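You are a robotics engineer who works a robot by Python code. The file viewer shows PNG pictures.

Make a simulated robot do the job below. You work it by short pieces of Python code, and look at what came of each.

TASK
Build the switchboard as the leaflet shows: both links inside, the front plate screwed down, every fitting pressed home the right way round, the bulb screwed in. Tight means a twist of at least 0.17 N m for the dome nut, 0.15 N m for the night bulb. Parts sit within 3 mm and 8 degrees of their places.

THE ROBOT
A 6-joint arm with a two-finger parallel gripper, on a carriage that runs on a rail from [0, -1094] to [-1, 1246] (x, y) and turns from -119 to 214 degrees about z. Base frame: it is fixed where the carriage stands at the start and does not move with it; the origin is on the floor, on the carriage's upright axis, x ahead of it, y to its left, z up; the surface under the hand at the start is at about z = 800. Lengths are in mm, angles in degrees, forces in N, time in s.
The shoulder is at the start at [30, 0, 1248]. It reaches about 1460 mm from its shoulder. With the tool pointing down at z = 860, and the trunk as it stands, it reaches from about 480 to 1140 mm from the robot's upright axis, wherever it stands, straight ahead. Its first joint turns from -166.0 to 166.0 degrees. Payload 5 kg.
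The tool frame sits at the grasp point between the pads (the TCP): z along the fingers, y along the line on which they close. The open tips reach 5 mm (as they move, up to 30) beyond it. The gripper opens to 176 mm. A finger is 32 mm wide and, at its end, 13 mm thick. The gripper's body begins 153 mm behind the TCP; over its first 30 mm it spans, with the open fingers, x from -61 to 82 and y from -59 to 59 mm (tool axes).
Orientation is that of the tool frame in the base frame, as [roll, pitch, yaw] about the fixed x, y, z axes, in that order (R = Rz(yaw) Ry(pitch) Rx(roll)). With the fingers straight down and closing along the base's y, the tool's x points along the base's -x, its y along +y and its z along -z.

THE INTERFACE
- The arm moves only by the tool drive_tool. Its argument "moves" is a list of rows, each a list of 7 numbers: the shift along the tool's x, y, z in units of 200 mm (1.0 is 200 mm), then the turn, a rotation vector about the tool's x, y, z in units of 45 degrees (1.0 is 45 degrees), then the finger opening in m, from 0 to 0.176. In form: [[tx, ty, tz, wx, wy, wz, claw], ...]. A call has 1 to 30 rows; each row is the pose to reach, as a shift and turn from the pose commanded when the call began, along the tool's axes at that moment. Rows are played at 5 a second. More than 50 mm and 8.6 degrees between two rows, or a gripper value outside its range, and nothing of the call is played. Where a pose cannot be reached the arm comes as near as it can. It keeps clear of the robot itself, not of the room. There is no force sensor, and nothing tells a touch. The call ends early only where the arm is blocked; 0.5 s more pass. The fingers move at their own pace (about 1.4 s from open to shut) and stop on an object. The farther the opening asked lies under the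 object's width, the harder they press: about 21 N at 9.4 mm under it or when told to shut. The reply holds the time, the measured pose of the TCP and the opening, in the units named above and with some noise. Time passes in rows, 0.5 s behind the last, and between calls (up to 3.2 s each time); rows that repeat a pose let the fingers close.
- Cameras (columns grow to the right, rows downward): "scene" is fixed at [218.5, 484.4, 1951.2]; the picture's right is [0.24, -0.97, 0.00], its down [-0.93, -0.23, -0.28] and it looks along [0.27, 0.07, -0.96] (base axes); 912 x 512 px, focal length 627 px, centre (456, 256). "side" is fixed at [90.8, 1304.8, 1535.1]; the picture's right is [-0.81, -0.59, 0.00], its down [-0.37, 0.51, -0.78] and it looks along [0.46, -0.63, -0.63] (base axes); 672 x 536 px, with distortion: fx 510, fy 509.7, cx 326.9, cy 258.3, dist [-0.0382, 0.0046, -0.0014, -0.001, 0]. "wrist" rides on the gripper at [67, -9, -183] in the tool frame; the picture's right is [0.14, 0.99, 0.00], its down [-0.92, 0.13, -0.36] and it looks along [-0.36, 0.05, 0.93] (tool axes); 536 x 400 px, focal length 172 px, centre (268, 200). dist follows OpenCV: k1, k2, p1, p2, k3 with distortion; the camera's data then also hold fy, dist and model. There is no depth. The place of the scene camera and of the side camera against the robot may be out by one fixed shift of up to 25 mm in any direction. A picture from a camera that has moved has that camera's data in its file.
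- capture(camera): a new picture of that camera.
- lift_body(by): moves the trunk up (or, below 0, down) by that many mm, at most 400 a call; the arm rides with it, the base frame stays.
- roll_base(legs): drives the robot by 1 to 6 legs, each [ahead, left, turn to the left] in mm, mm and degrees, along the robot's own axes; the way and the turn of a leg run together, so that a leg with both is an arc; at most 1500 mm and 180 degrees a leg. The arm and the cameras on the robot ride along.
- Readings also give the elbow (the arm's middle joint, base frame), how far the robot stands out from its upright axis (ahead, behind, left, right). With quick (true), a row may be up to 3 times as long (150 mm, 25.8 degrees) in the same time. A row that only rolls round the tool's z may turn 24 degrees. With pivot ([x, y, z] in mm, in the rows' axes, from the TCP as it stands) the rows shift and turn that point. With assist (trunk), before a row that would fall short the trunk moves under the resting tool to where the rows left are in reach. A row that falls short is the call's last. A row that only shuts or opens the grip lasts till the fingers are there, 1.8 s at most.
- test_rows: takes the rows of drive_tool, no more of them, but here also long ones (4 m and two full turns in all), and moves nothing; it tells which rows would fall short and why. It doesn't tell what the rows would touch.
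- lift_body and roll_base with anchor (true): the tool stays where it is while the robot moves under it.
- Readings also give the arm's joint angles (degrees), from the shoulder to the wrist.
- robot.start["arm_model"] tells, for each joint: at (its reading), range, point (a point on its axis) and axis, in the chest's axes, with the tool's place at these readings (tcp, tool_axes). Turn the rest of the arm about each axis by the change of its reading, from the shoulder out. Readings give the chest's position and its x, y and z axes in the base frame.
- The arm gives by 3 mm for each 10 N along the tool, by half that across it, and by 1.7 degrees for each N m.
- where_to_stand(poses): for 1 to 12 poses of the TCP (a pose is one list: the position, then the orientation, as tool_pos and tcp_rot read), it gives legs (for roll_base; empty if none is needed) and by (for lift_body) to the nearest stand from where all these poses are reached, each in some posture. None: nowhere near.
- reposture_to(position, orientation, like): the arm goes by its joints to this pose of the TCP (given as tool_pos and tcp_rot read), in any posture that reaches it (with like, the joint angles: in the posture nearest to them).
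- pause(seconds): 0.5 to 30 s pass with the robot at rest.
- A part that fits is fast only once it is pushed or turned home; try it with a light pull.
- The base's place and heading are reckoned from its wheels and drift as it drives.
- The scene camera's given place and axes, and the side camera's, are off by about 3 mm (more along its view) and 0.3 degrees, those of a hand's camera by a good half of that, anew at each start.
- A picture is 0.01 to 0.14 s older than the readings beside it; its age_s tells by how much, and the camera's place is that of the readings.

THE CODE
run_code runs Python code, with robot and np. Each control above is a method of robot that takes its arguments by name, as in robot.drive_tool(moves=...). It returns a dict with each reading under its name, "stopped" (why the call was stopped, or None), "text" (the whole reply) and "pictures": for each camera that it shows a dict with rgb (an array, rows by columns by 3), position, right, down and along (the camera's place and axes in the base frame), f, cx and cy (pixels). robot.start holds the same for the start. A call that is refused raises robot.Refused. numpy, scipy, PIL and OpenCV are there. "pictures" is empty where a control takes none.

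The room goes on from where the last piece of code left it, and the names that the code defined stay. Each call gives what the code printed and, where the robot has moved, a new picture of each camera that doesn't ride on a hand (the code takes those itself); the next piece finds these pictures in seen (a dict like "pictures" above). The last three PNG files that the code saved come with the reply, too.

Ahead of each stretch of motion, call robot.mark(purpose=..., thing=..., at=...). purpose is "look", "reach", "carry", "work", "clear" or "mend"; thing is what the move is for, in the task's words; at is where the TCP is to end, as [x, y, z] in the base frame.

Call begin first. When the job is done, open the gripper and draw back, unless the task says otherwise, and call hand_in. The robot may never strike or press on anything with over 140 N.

Request:
begin()

```text
The code runs in /workdir/runs/start0.
clock: 0.0
tool_pos: [682.2, 60.0, 1137.9]
tcp_rot: [-179.9, 0.0, 179.9]
finger_gap: 175.9
joint angles: [-5.3, 26.2, 0.0, 115.4, 0.0, 38.5, 5.3]
elbow: [354.5, 31.7, 1810.8]
trunk travel left (down, up): [-215.0, 135.0]
robot x, y, heading: [1.3, -2.0, -0.1]
stands out: [743.0, 247.0, 1476.0, 1324.0]
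chest position: [-1.1, -0.7, 1248.9]
chest axes: [[1.0, 0.0, 0.0], [0.0, 1.0, 0.0], [0.0, 0.0, 1.0]]
at 0 s; pictures: scene, side
```

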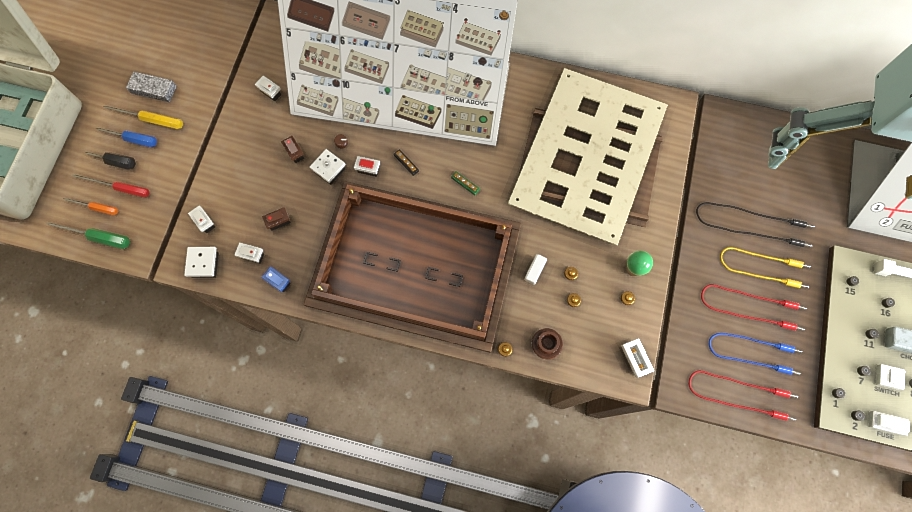

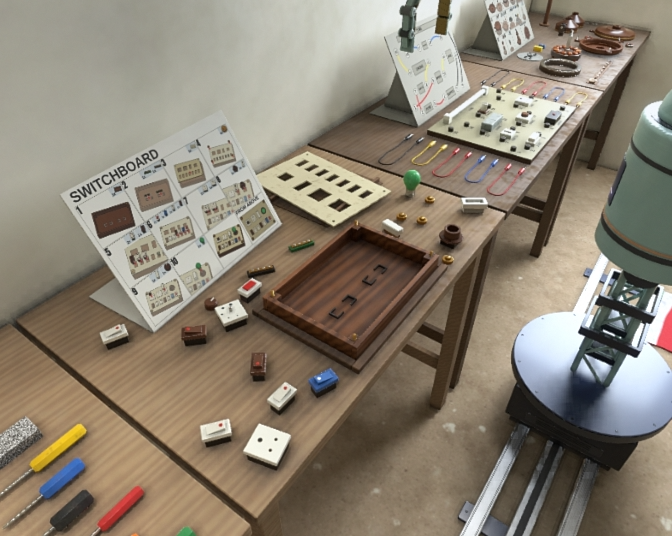

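```python
import numpy as np, cv2, os
from PIL import Image
print(robot.start.keys())
for k,v in robot.start.items():
    if k!='pictures': print(k, v)
for k,v in robot.start['pictures'].items():
    print(k,{a:b for a,b in v.items() if a!='rgb'})
print([m for m in dir(robot) if not m.startswith('_')])
print(os.getcwd(), os.listdir('.'))
```

```text
dict_keys(['stopped', 'text', 'clock', 'tool_pos', 'tcp_rot', 'finger_gap', 'joint angles', 'elbow', 'trunk travel left (down, up)', 'robot x, y, heading', 'stands out', 'chest position', 'chest axes', 'pictures', 'arm_model'])
stopped None
text clock: 0.0
tool_pos: [682.2, 60.0, 1137.9]
tcp_rot: [-179.9, 0.0, 179.9]
finger_gap: 175.9
joint angles: [-5.3, 26.2, 0.0, 115.4, 0.0, 38.5, 5.3]
elbow: [354.5, 31.7, 1810.8]
trunk travel left (down, up): [-215.0, 135.0]
robot x, y, heading: [1.3, -2.0, -0.1]
stands out: [743.0, 247.0, 1476.0, 1324.0]
chest position: [-1.1, -0.7, 1248.9]
chest axes: [[1.0, 0.0, 0.0], [0.0, 1.0, 0.0], [0.0, 0.0, 1.0]]
clock 0.0
tool_pos [682.2, 60.0, 1137.9]
tcp_rot [-179.9, 0.0, 179.9]
finger_gap 175.9
joint angles [-5.3, 26.2, 0.0, 115.4, 0.0, 38.5, 5.3]
elbow [354.5, 31.7, 1810.8]
trunk travel left (down, up) [-215.0, 135.0]
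robot x, y, heading [1.3, -2.0, -0.1]
stands out [743.0, 247.0, 1476.0, 1324.0]
chest position [-1.1, -0.7, 1248.9]
chest axes [[1.0, 0.0, 0.0], [0.0, 1.0, 0.0], [0.0, 0.0, 1.0]]
arm_model {'at': [-5.26, 26.17, 0.0, 115.36, -0.01, 38.47, 5.27], 'range': [[-164.0, 164.0], [-84.0, 118.0], [0.0, 0.0], [2.0, 147.0], [-164.0, 164.0], [-115.0, 115.0], [-172.0, 172.0]], 'point': [[30.0, 0.0, -178.0], [30.0, 0.0, 0.0], [115.6, 7.9, 174.9], [355.5, 30.0, 563.2], [483.8, 41.8, 473.3], [682.0, 60.0, 222.9], [682.0, 60.0, 152.9]], 'axis': [[0.0, 0.0, -1.0], [-0.0917, 0.9958, 0.0], [0.0, 0.0, 0.0], [-0.0917, 0.9958, 0.0], [0.6195, 0.057, -0.7829], [-0.0918, 0.9958, -0.0001], [0.0, -0.0001, -1.0]], 'slides': [False, False, False, False, False, False, False], 'tcp': [682.0, 60.0, -110.1], 'tool_axes': [[-1.0, 0.0, 0.0], [0.0, 1.0, -0.0001], [0.0, -0.0001, -1.0]]}
scene {'position': array([ 218.5,  484.4, 1951.2]), 'right': array([ 0.2448, -0.9696,  0.    ]), 'down': array([-0.9301, -0.2348, -0.2823]), 'along': array([ 0.2737,  0.0691, -0.9593]), 'f': 627.2, 'cx': 456.0, 'cy': 256.0, 'age_s': 0.09}
wrist {'position': array([ 614.8,   51.3, 1319.5]), 'right': array([-1.395e-01,  9.902e-01, -7.000e-04]), 'down': array([0.923 , 0.1302, 0.3622]), 'along': array([ 0.3587,  0.0498, -0.9321]), 'f': 172.5, 'cx': 268.0, 'cy': 200.0, 'age_s': 0.096}
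side {'position': array([  90.8, 1304.8, 1535.1]), 'right': array([-0.8058, -0.5922,  0.    ]), 'down': array([-0.3736,  0.5083, -0.7759]), 'along': array([ 0.4595, -0.6252, -0.6308]), 'f': 510.0, 'cx': 326.9, 'cy': 258.3, 'fy': 509.7, 'dist': array([-0.0382,  0.0046, -0.0014, -0.001 ,  0.    ]), 'model': 'radial', 'age_s': 0.098}
['Refused', 'start']
/workdir/runs/start0 ['now.json', '.link', '.new', '.mark', '.shown', 'printed.txt', 'pics']
at 0 s; pictures: none, as the robot has not moved
```

```python
def cap(cam):
    r=robot.capture(camera=cam)
    return r['pictures'][cam]
def save(img,name):
    Image.fromarray(np.clip(img,0,255).astype(np.uint8)).save(name)
def crop(img,x0,y0,x1,y1,s,name=None):
    c=cv2.resize(np.clip(img[y0:y1,x0:x1],0,255).astype(np.uint8),None,fx=s,fy=s,interpolation=cv2.INTER_CUBIC)
    if name: save(c,name)
    return c
def avg(cam,n=8):
    ps=[cap(cam) for i in range(n)]
    p=dict(ps[-1]); p['rgb']=np.mean([q['rgb'].astype(float) for q in ps],axis=0)
    return p
S0=avg('scene',10); D0=avg('side',10); W0=avg('wrist',4)
crop(S0['rgb'],270,0,530,150,6,'a.png')
crop(D0['rgb'],50,100,300,340,5,'b.png')
crop(W0['rgb'],0,0,536,400,2,'c.png')
print(robot.capture(camera='wrist')['text'])
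```

```text
taken
at 0 s; pictures: a.png, b.png, c.png
```

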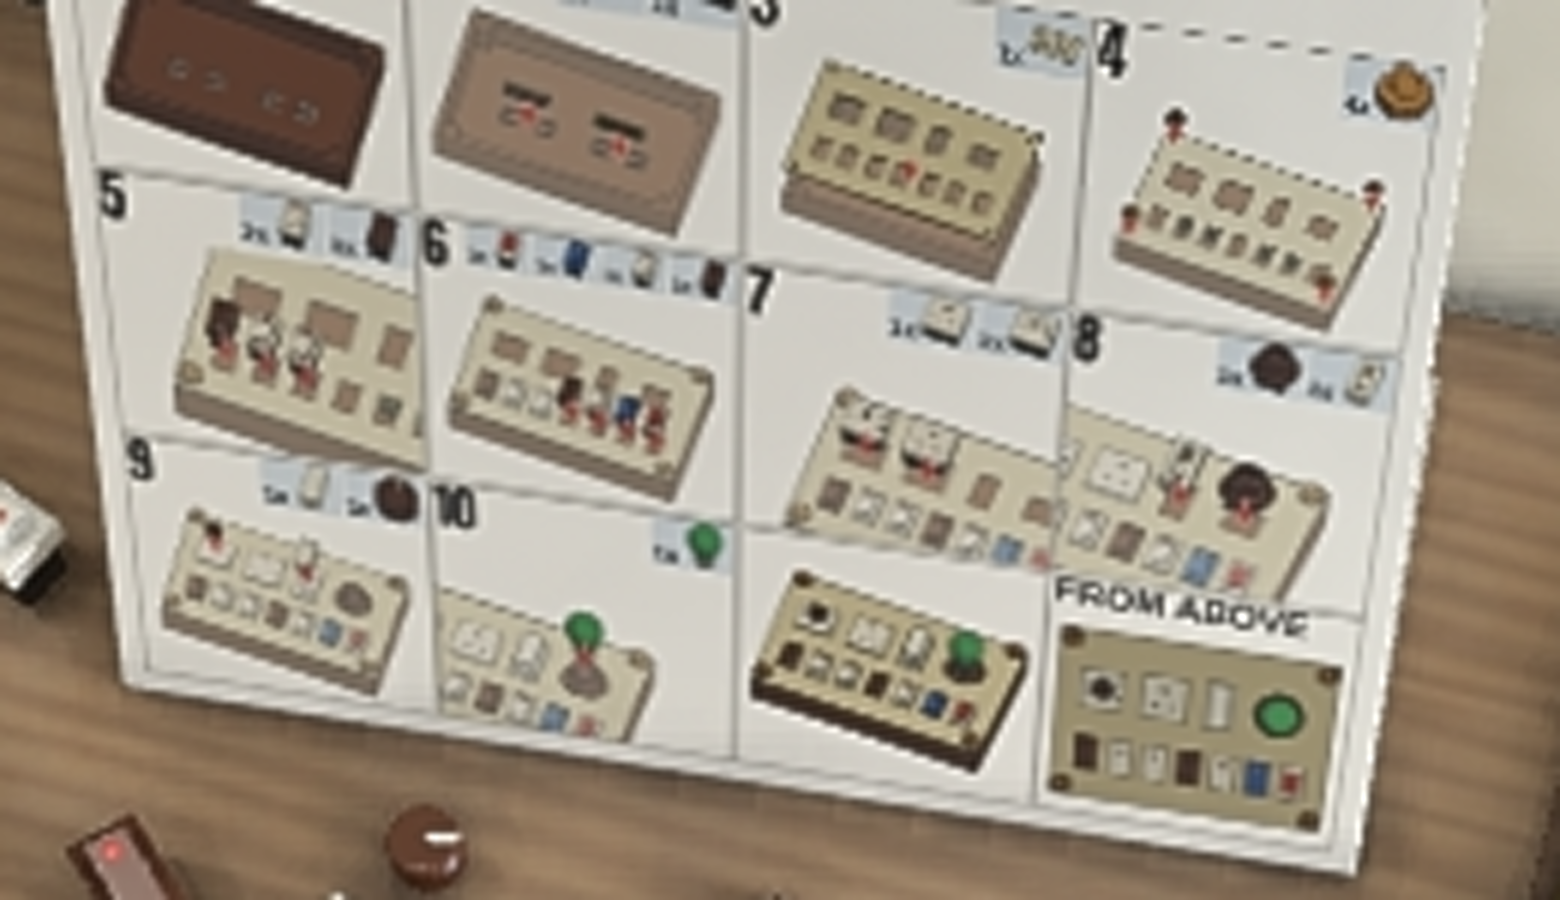

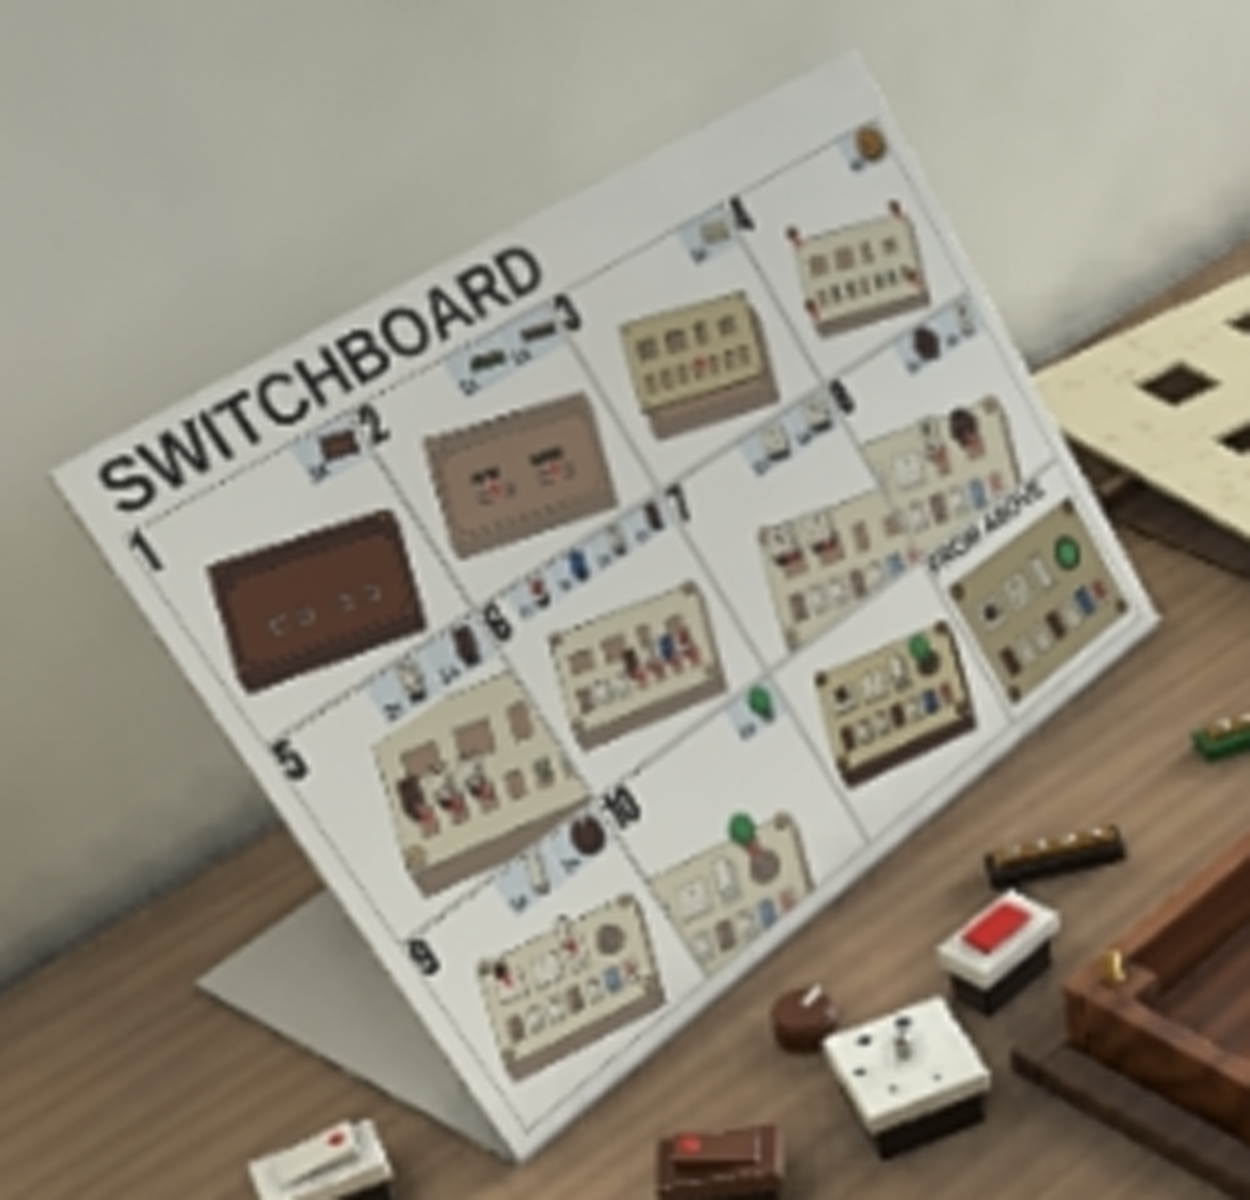

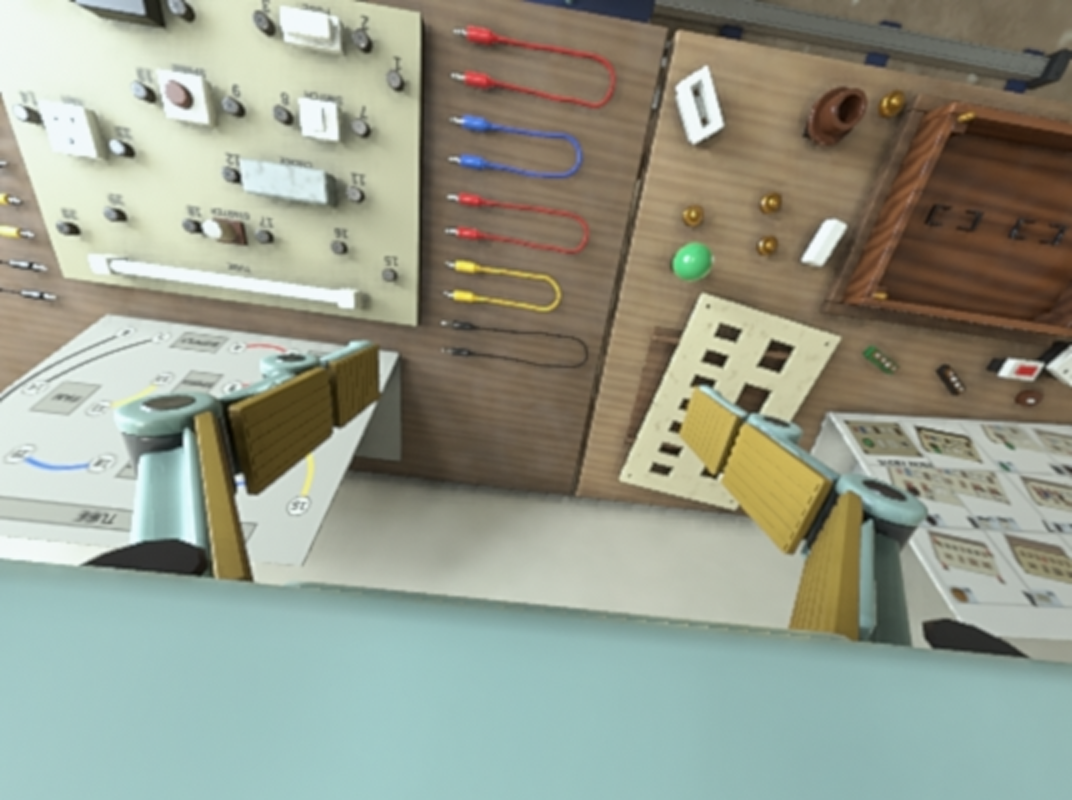

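```python
S0=avg('scene',24); D0=avg('side',24)
crop(S0['rgb'],170,60,400,310,5,'a.png')
crop(S0['rgb'],290,130,540,370,5,'b.png')
crop(S0['rgb'],480,50,700,390,4,'c.png')
```

```text
at 0 s; pictures: a.png, b.png, c.png
```

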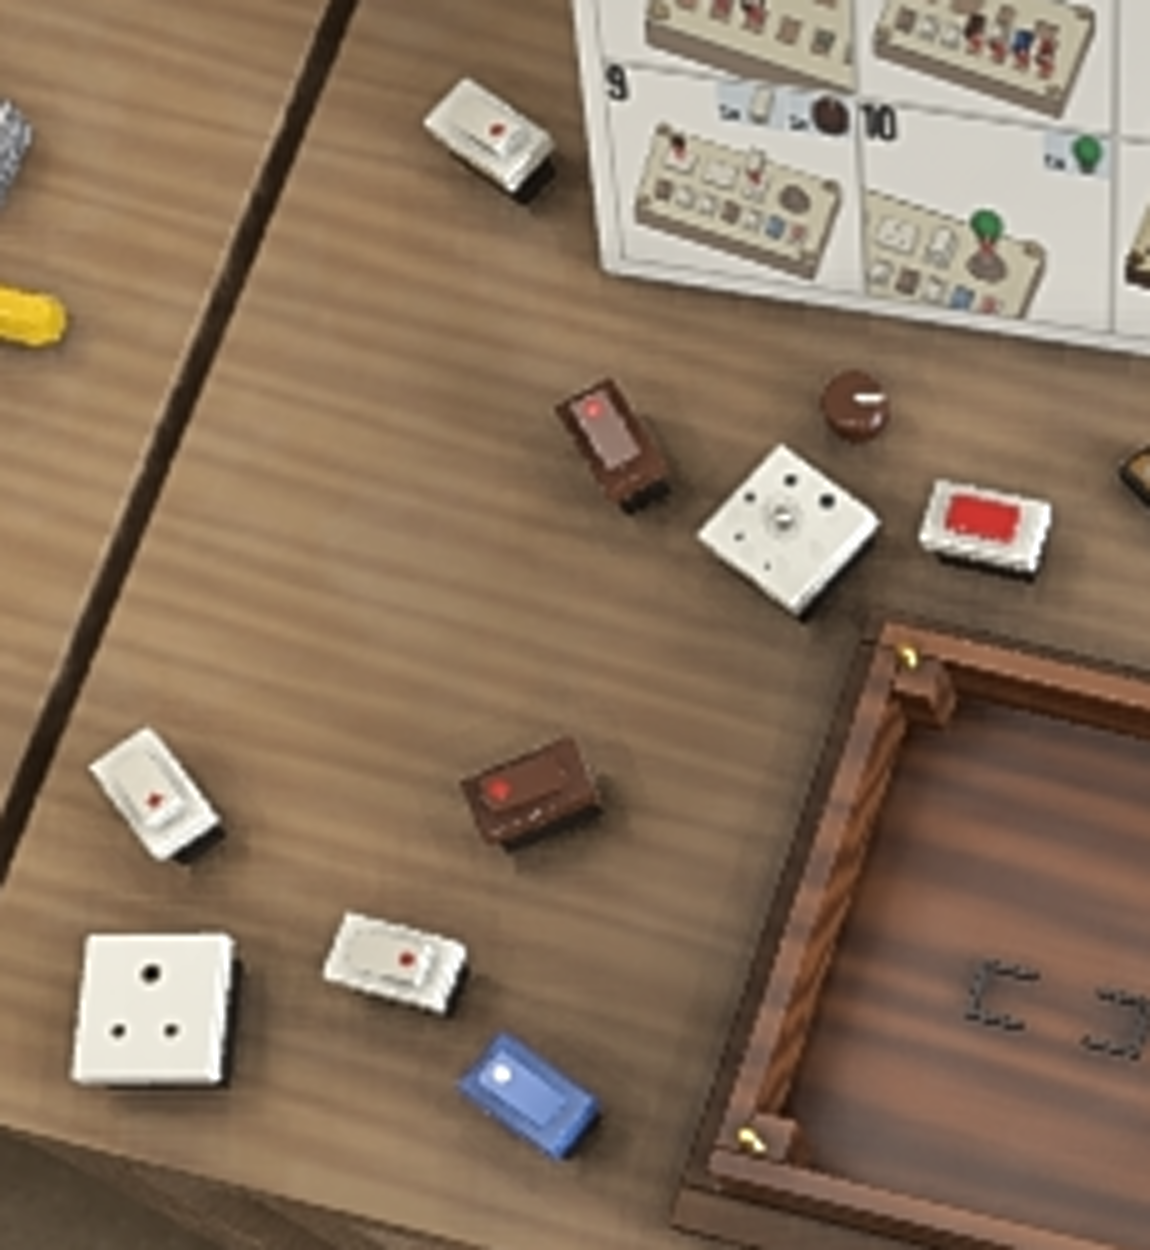

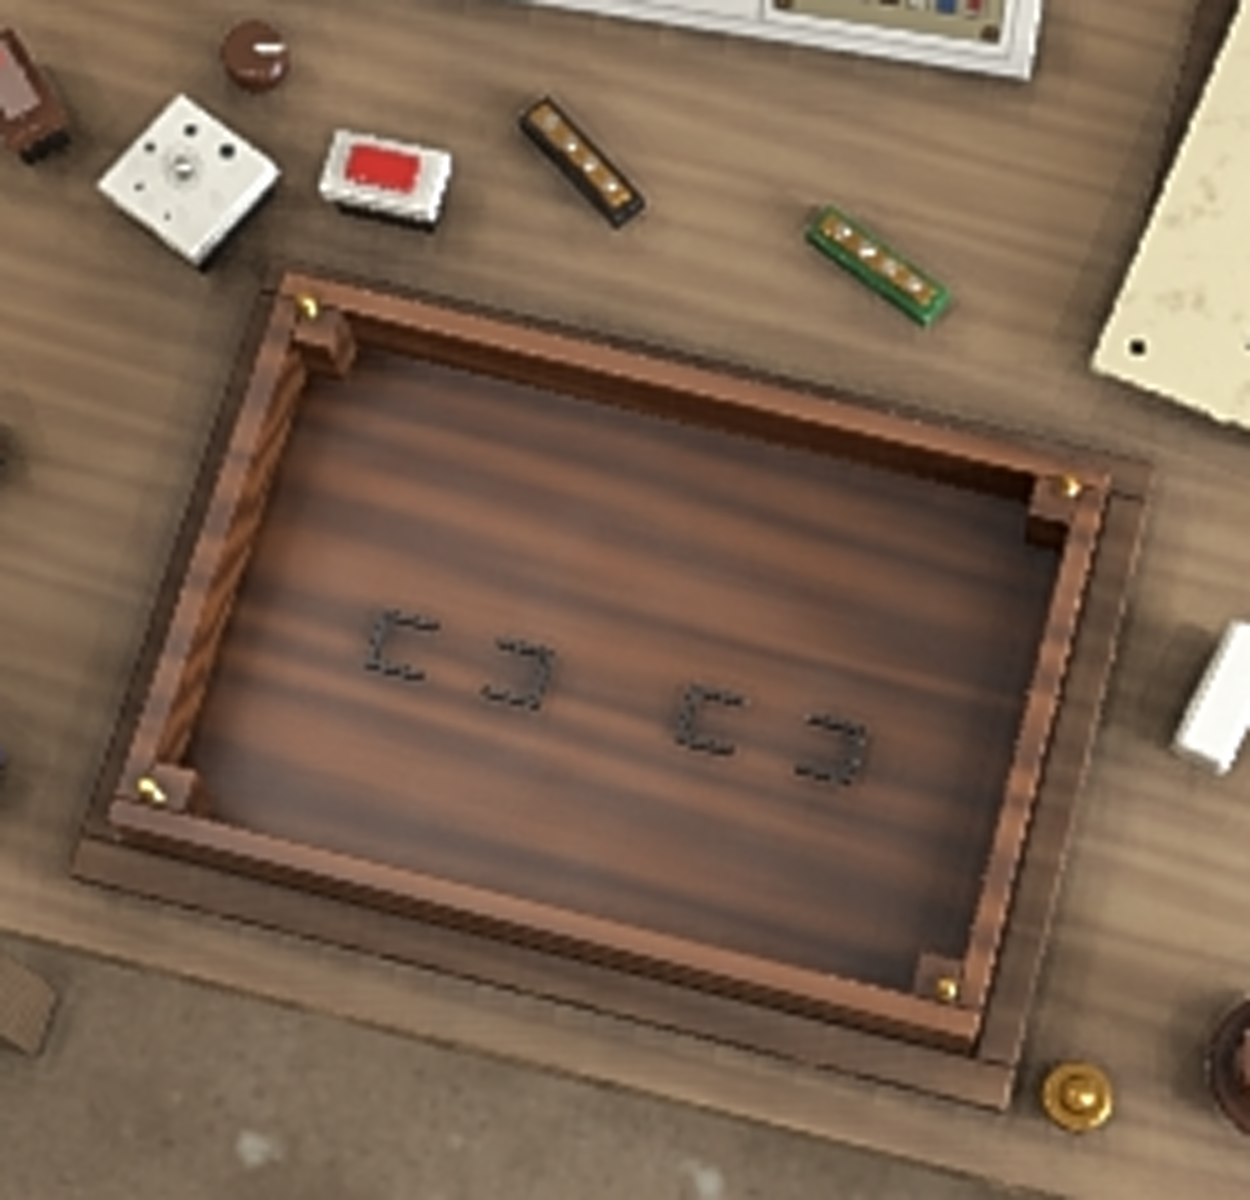

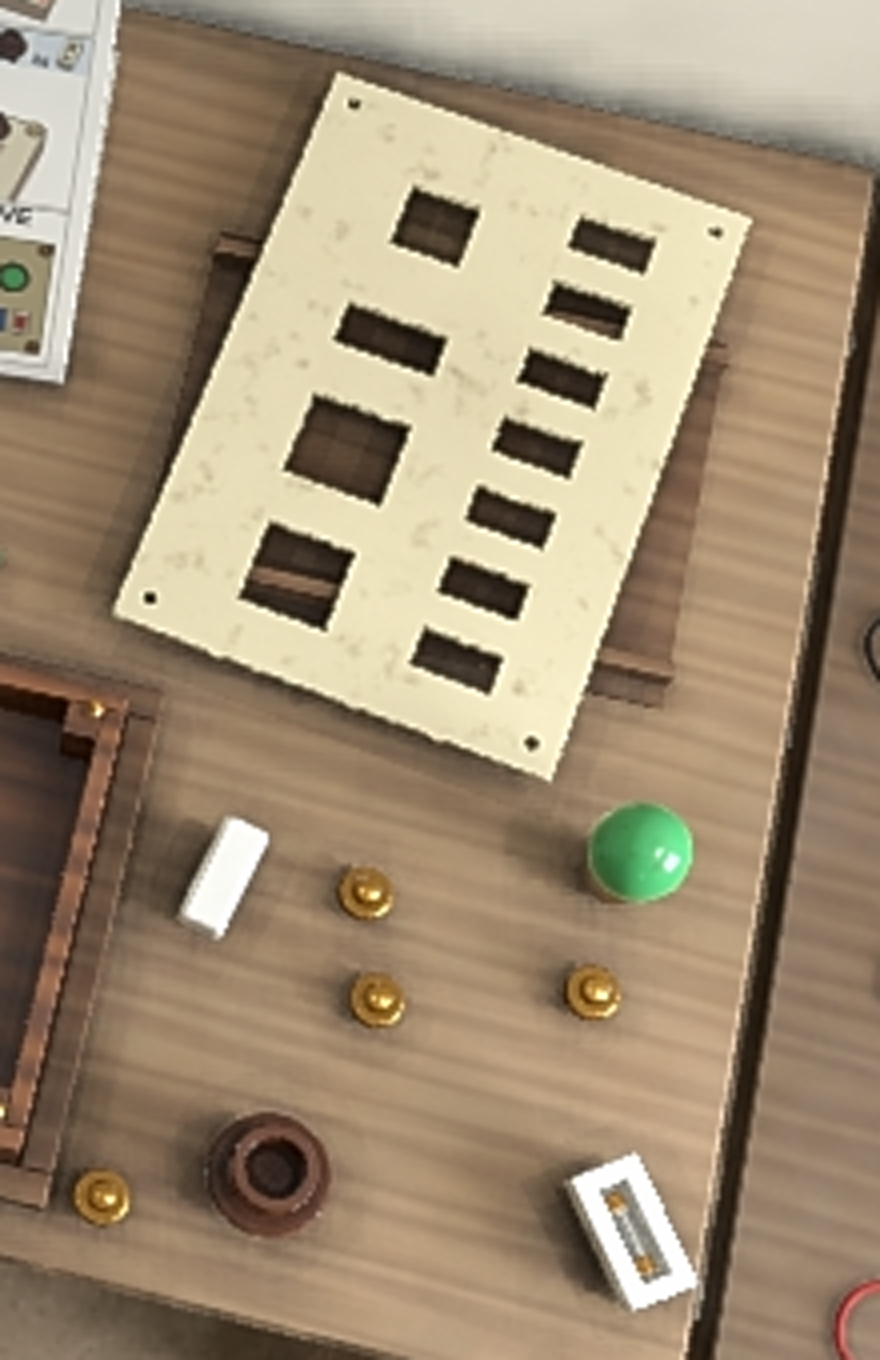

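```python
crop(D0['rgb'],160,230,360,480,5,'a.png')
crop(D0['rgb'],250,140,510,300,5,'b.png')
crop(D0['rgb'],240,200,470,390,5,'c.png')
```

```text
at 0 s; pictures: a.png, b.png, c.png
```

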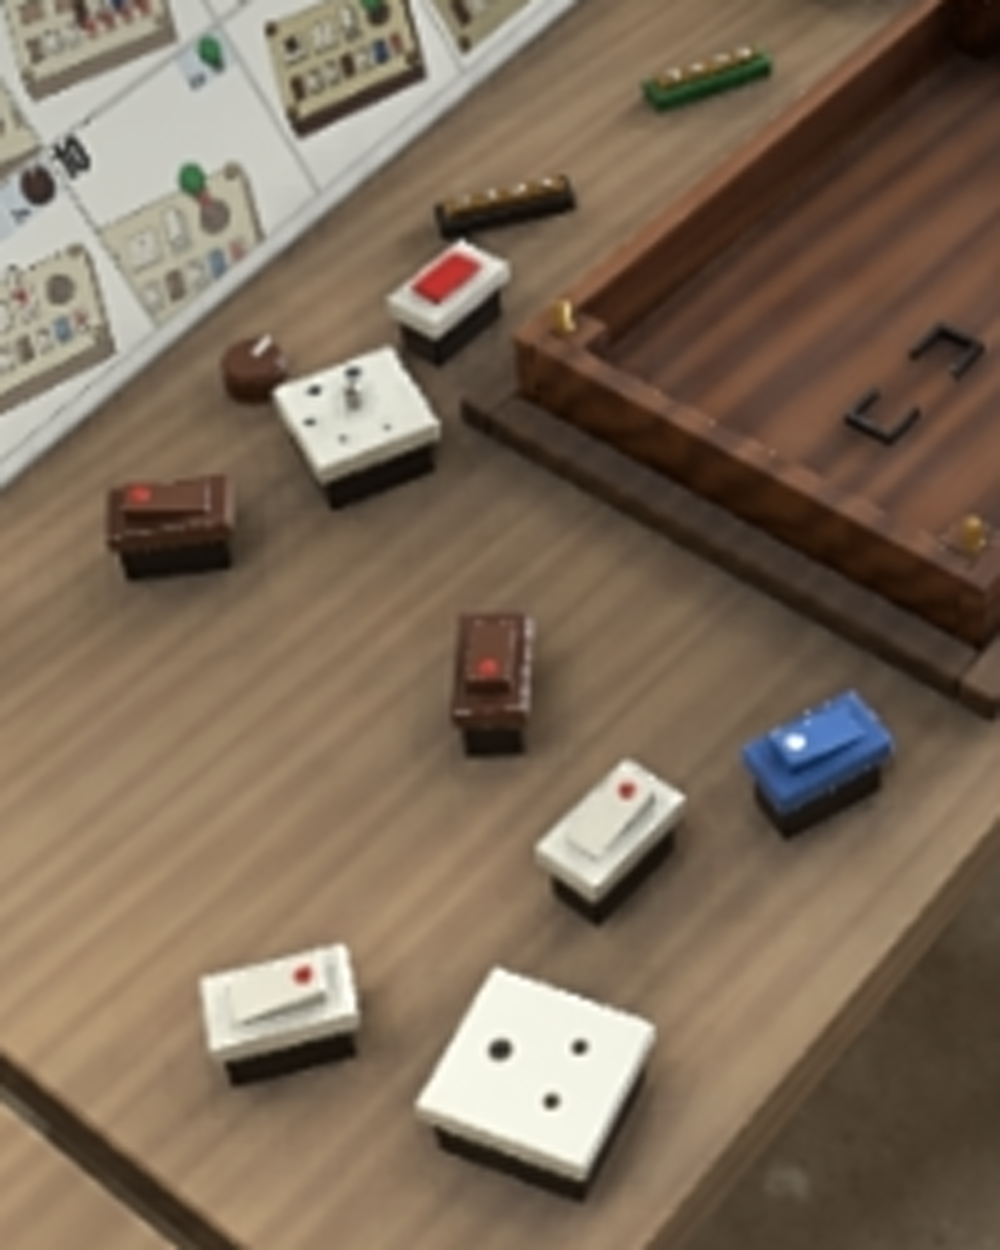

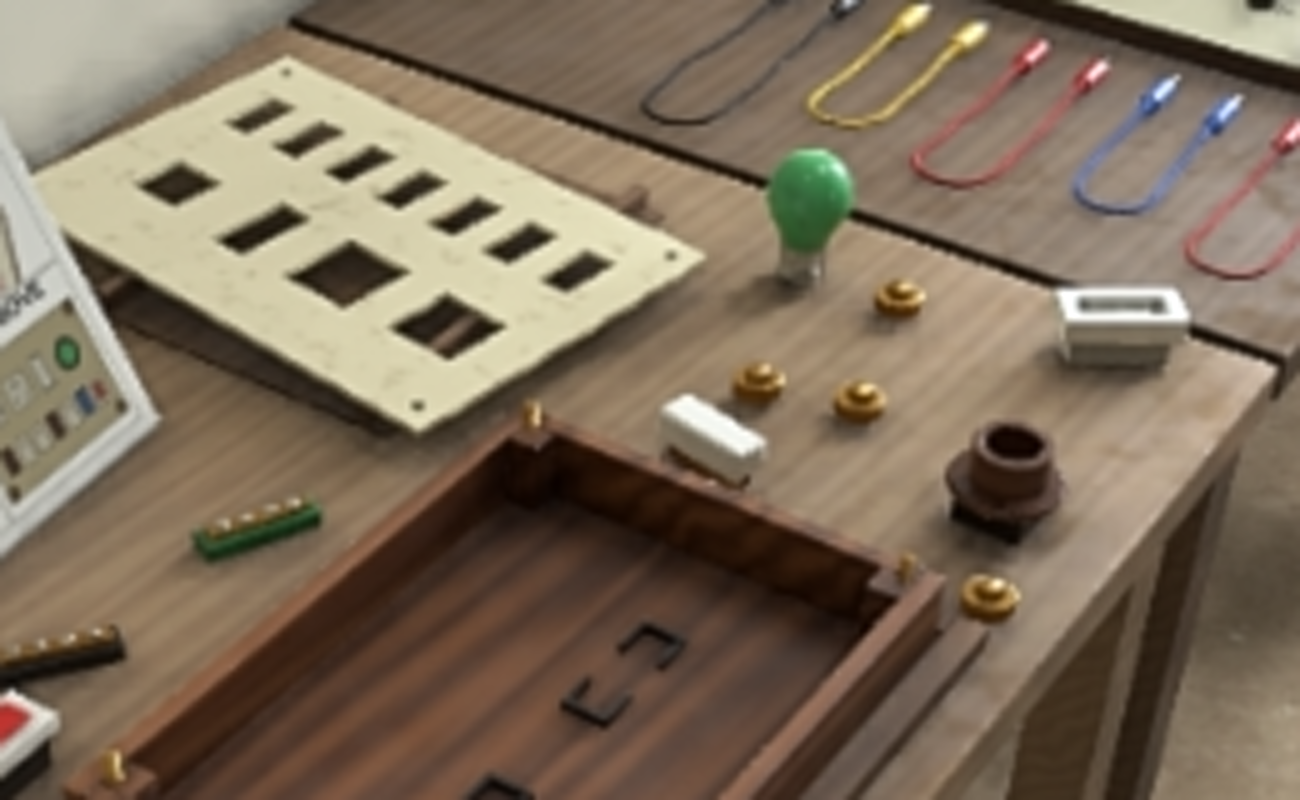

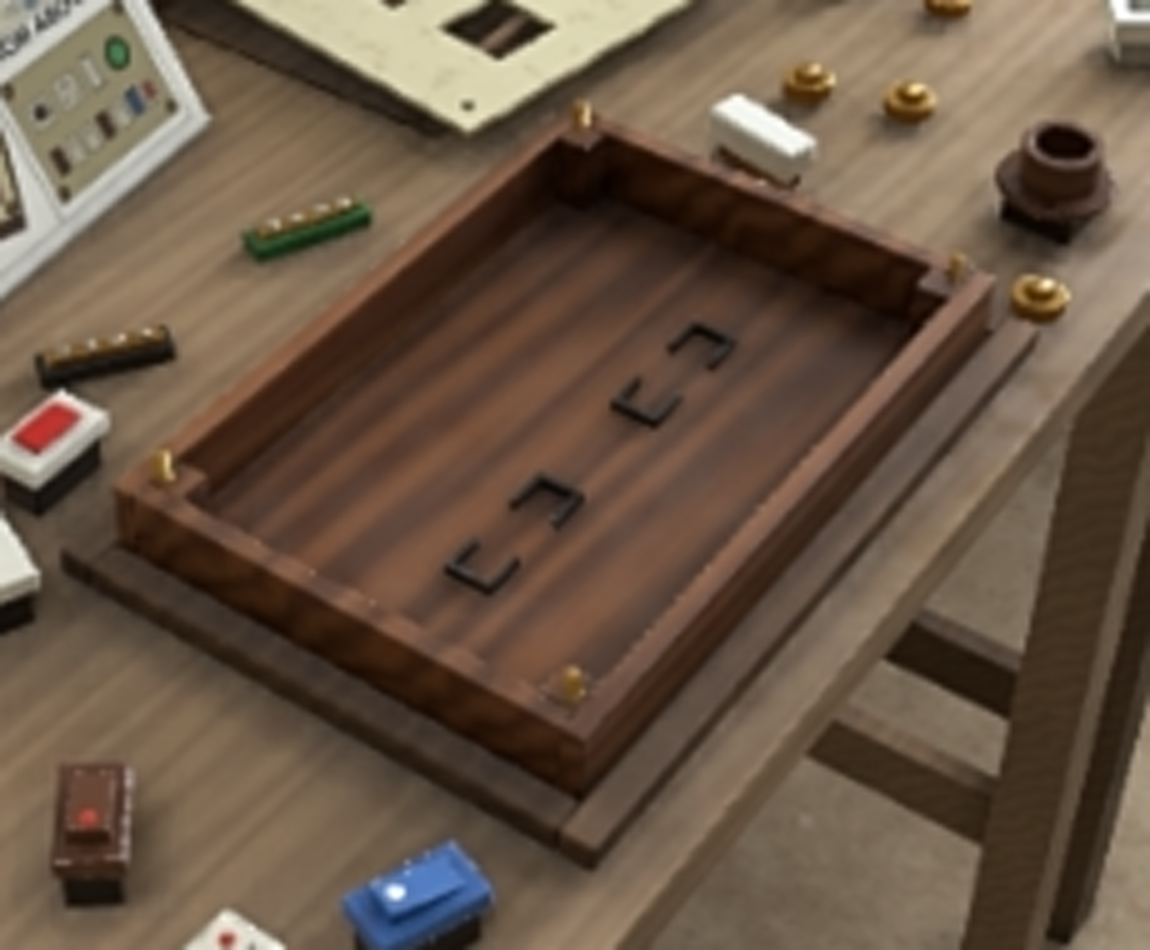

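```python
from scipy.spatial.transform import Rotation as Rot
from scipy.optimize import least_squares
def camR(p):
    R=np.array([p['right'],p['down'],p['along']],float)
    u,s,vt=np.linalg.svd(R); return u@vt
def proj(p,X):
    X=np.atleast_2d(np.asarray(X,float))
    c=(X-p['position'])@camR(p).T
    x=c[:,0]/c[:,2]; y=c[:,1]/c[:,2]
    if 'dist' in p:
        k1,k2,p1,p2,k3=p['dist']; r2=x*x+y*y
        g=1+k1*r2+k2*r2*r2+k3*r2**3
        x,y=x*g+2*p1*x*y+p2*(r2+2*x*x), y*g+p1*(r2+2*y*y)+2*p2*x*y
    return np.c_[p['f']*x+p['cx'], p.get('fy',p['f'])*y+p['cy']]
def ray(p,uv):
    u,v=uv
    x=(u-p['cx'])/p['f']; y=(v-p['cy'])/p.get('fy',p['f'])
    if 'dist' in p:
        k1,k2,p1,p2,k3=p['dist']; x0,y0=x,y
        for i in range(10):
            r2=x*x+y*y; g=1+k1*r2+k2*r2*r2+k3*r2**3
            x,y=(x0-2*p1*x*y-p2*(r2+2*x*x))/g,(y0-p1*(r2+2*y*y)-2*p2*x*y)/g
    d=camR(p).T@np.array([x,y,1.]); return d/np.linalg.norm(d)
def onz(p,uv,z):
    d=ray(p,uv); return p['position']+d*(z-p['position'][2])/d[2]
def tri(obs):
    A=np.zeros((3,3)); b=np.zeros(3)
    for p,uv in obs:
        d=ray(p,uv); M=np.eye(3)-np.outer(d,d); A+=M; b+=M@p['position']
    X=np.linalg.solve(A,b)
    return X,[np.round(proj(p,X)[0]-uv,2) for p,uv in obs]
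# crop coordinate -> continuous pixel coords (pixel edges at integers)
def cc(x0,y0,s,u,v): return (x0+u/s,y0+v/s)
pts={
'studFL':(cc(290,130,5,308,303),cc(240,200,5,165,458)),
'studFR':(cc(290,130,5,1072,485),cc(240,200,5,583,108)),
'studNR':(cc(290,130,5,947,988),cc(240,200,5,957,260)),
'studNL':(cc(290,130,5,148,787),cc(240,200,5,572,676)),
'holeA':(cc(480,50,4,150,597),cc(250,140,5,418,405)),
'holeB':(cc(480,50,4,531,742),cc(250,140,5,670,256)),
'holeC':(cc(480,50,4,715,232),cc(250,140,5,287,72)),
'sockE':(cc(170,60,5,151,973),cc(160,230,5,500,1049)),
'sockL':(cc(170,60,5,118,1031),cc(160,230,5,551,1101)),
'sockN':(cc(170,60,5,171,1030),cc(160,230,5,579,1047)),
'w1dot':(cc(170,60,5,155,800),cc(160,230,5,303,974)),
'w2dot':(cc(170,60,5,407,959),cc(160,230,5,627,790)),
'bluedot':(cc(170,60,5,501,1074),cc(160,230,5,795,742)),
'br1dot':(cc(170,60,5,499,790),cc(160,230,5,488,667)),
'br2dot':(cc(170,60,5,594,409),cc(160,230,5,140,494)),
'bulb':(cc(480,50,4,640,852),cc(250,140,5,811,192)),
'nut1':(cc(480,50,4,367,890),cc(250,140,5,760,374)),
'nut4':(cc(480,50,4,103,1196),cc(250,140,5,990,588)),
'holder':(cc(480,50,4,279,1167),cc(250,140,5,1014,441)),
'fuse':(cc(480,50,4,632,1232),cc(250,140,5,1122,303)),
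'jigNL':(cc(290,130,5,72,874),cc(240,200,5,597,852)),
}
for k,(a,b) in pts.items():
    X,e=tri([(S0,a),(D0,b)]); print(k,X.round(1),e)
```

```text
studFL [604.3 782.7 862.9] [array([0.02, 0.18]), array([-0.16, -0.08])]
studFR [604.7 490.3 862.6] [array([-0.  , -0.06]), array([0.04, 0.02])]
studNR [412.8 491.3 864. ] [array([-0.  , -0.34]), array([0.26, 0.1 ])]
studNL [413.  784.1 863.9] [array([-0.  , -0.16]), array([0.15, 0.07])]
holeA [677.9 478.7 827.5] [array([0.  , 0.05]), array([-0.04, -0.02])]
holeB [651.  288.6 826.9] [array([-0.01, -0.13]), array([0.09, 0.04])]
holeC [939.4 246.6 827. ] [array([-0.01, -0.09]), array([0.05, 0.03])]
sockE [ 422.7 1024.7  837.2] [array([0.01, 0.17]), array([-0.19, -0.09])]
sockL [ 398.8 1028.5  837.2] [array([0.01, 0.13]), array([-0.15, -0.07])]
sockN [ 403.9 1009.8  837. ] [array([0.01, 0.15]), array([-0.17, -0.08])]
w1dot [ 485.6 1044.2  843.6] [array([0.02, 0.12]), array([-0.13, -0.06])]
w2dot [449.7 931.9 843.6] [array([0.01, 0.18]), array([-0.18, -0.09])]
bluedot [416.6 883.9 844. ] [array([0.  , 0.09]), array([-0.09, -0.04])]
br1dot [521.  920.7 843.4] [array([0.01, 0.08]), array([-0.08, -0.04])]
br2dot [679.6 936.5 842.5] [array([0.02, 0.11]), array([-0.1 , -0.05])]
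bulb [599.  237.2 859.4] [array([-0.01, -0.16]), array([0.1 , 0.04])]
nut1 [562.4 348.7 821.1] [array([0.01, 0.17]), array([-0.11, -0.05])]
nut4 [394.  436.4 822. ] [array([ 0.  , -0.23]), array([0.17, 0.06])]
holder [420.9 365.4 849.8] [array([-0.  , -0.18]), array([0.13, 0.05])]
fuse [433.6 207.3 838.4] [array([-0.01, -0.56]), array([0.37, 0.13])]
jigNL [381.9 813.2 819.4] [array([-0.  ,  0.31]), array([-0.3 , -0.14])]
at 0 s; pictures: none, as the robot has not moved
```

```python
W0=avg('wrist',16)
P3={k:tri([(S0,a),(D0,b)])[0] for k,(a,b) in pts.items()}
for k,X in P3.items(): print(k,proj(W0,X).round(1))
crop(W0['rgb'],300,10,536,260,6,'a.png')
crop(W0['rgb'],60,0,320,200,6,'b.png')
crop(S0['rgb'],680,180,912,460,5,'c.png')
print({a:b for a,b in W0.items() if a!='rgb'})
```

```text
studFL [[541.2 170. ]]
studFR [[437.5 154.3]]
studNR [[482.1  64.4]]
studNL [[602.6  86.5]]
holeA [[410.4 177.9]]
holeB [[350.1 159.3]]
holeC [[311.7 243.2]]
sockE [[666.3 109.5]]
sockL [[677.2  98.8]]
sockN [[668.2 100. ]]
w1dot [[654.7 137.3]]
w2dot [[628.7 115.4]]
bluedot [[623.6  97.1]]
br1dot [[600.6 144.5]]
br2dot [[560.4 200.8]]
bulb [[342.5 137.4]]
nut1 [[381.2 128.8]]
nut4 [[444.2  57.4]]
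holder [[420.   61.5]]
fuse [[347.4  58.4]]
jigNL [[590.9  78.3]]
{'position': array([ 614.8,   51.3, 1319.5]), 'right': array([-1.395e-01,  9.902e-01, -7.000e-04]), 'down': array([0.923 , 0.1302, 0.3622]), 'along': array([ 0.3587,  0.0498, -0.9321]), 'f': 172.5, 'cx': 268.0, 'cy': 200.0, 'age_s': 0.096}
at 0 s; pictures: a.png, b.png, c.png
```

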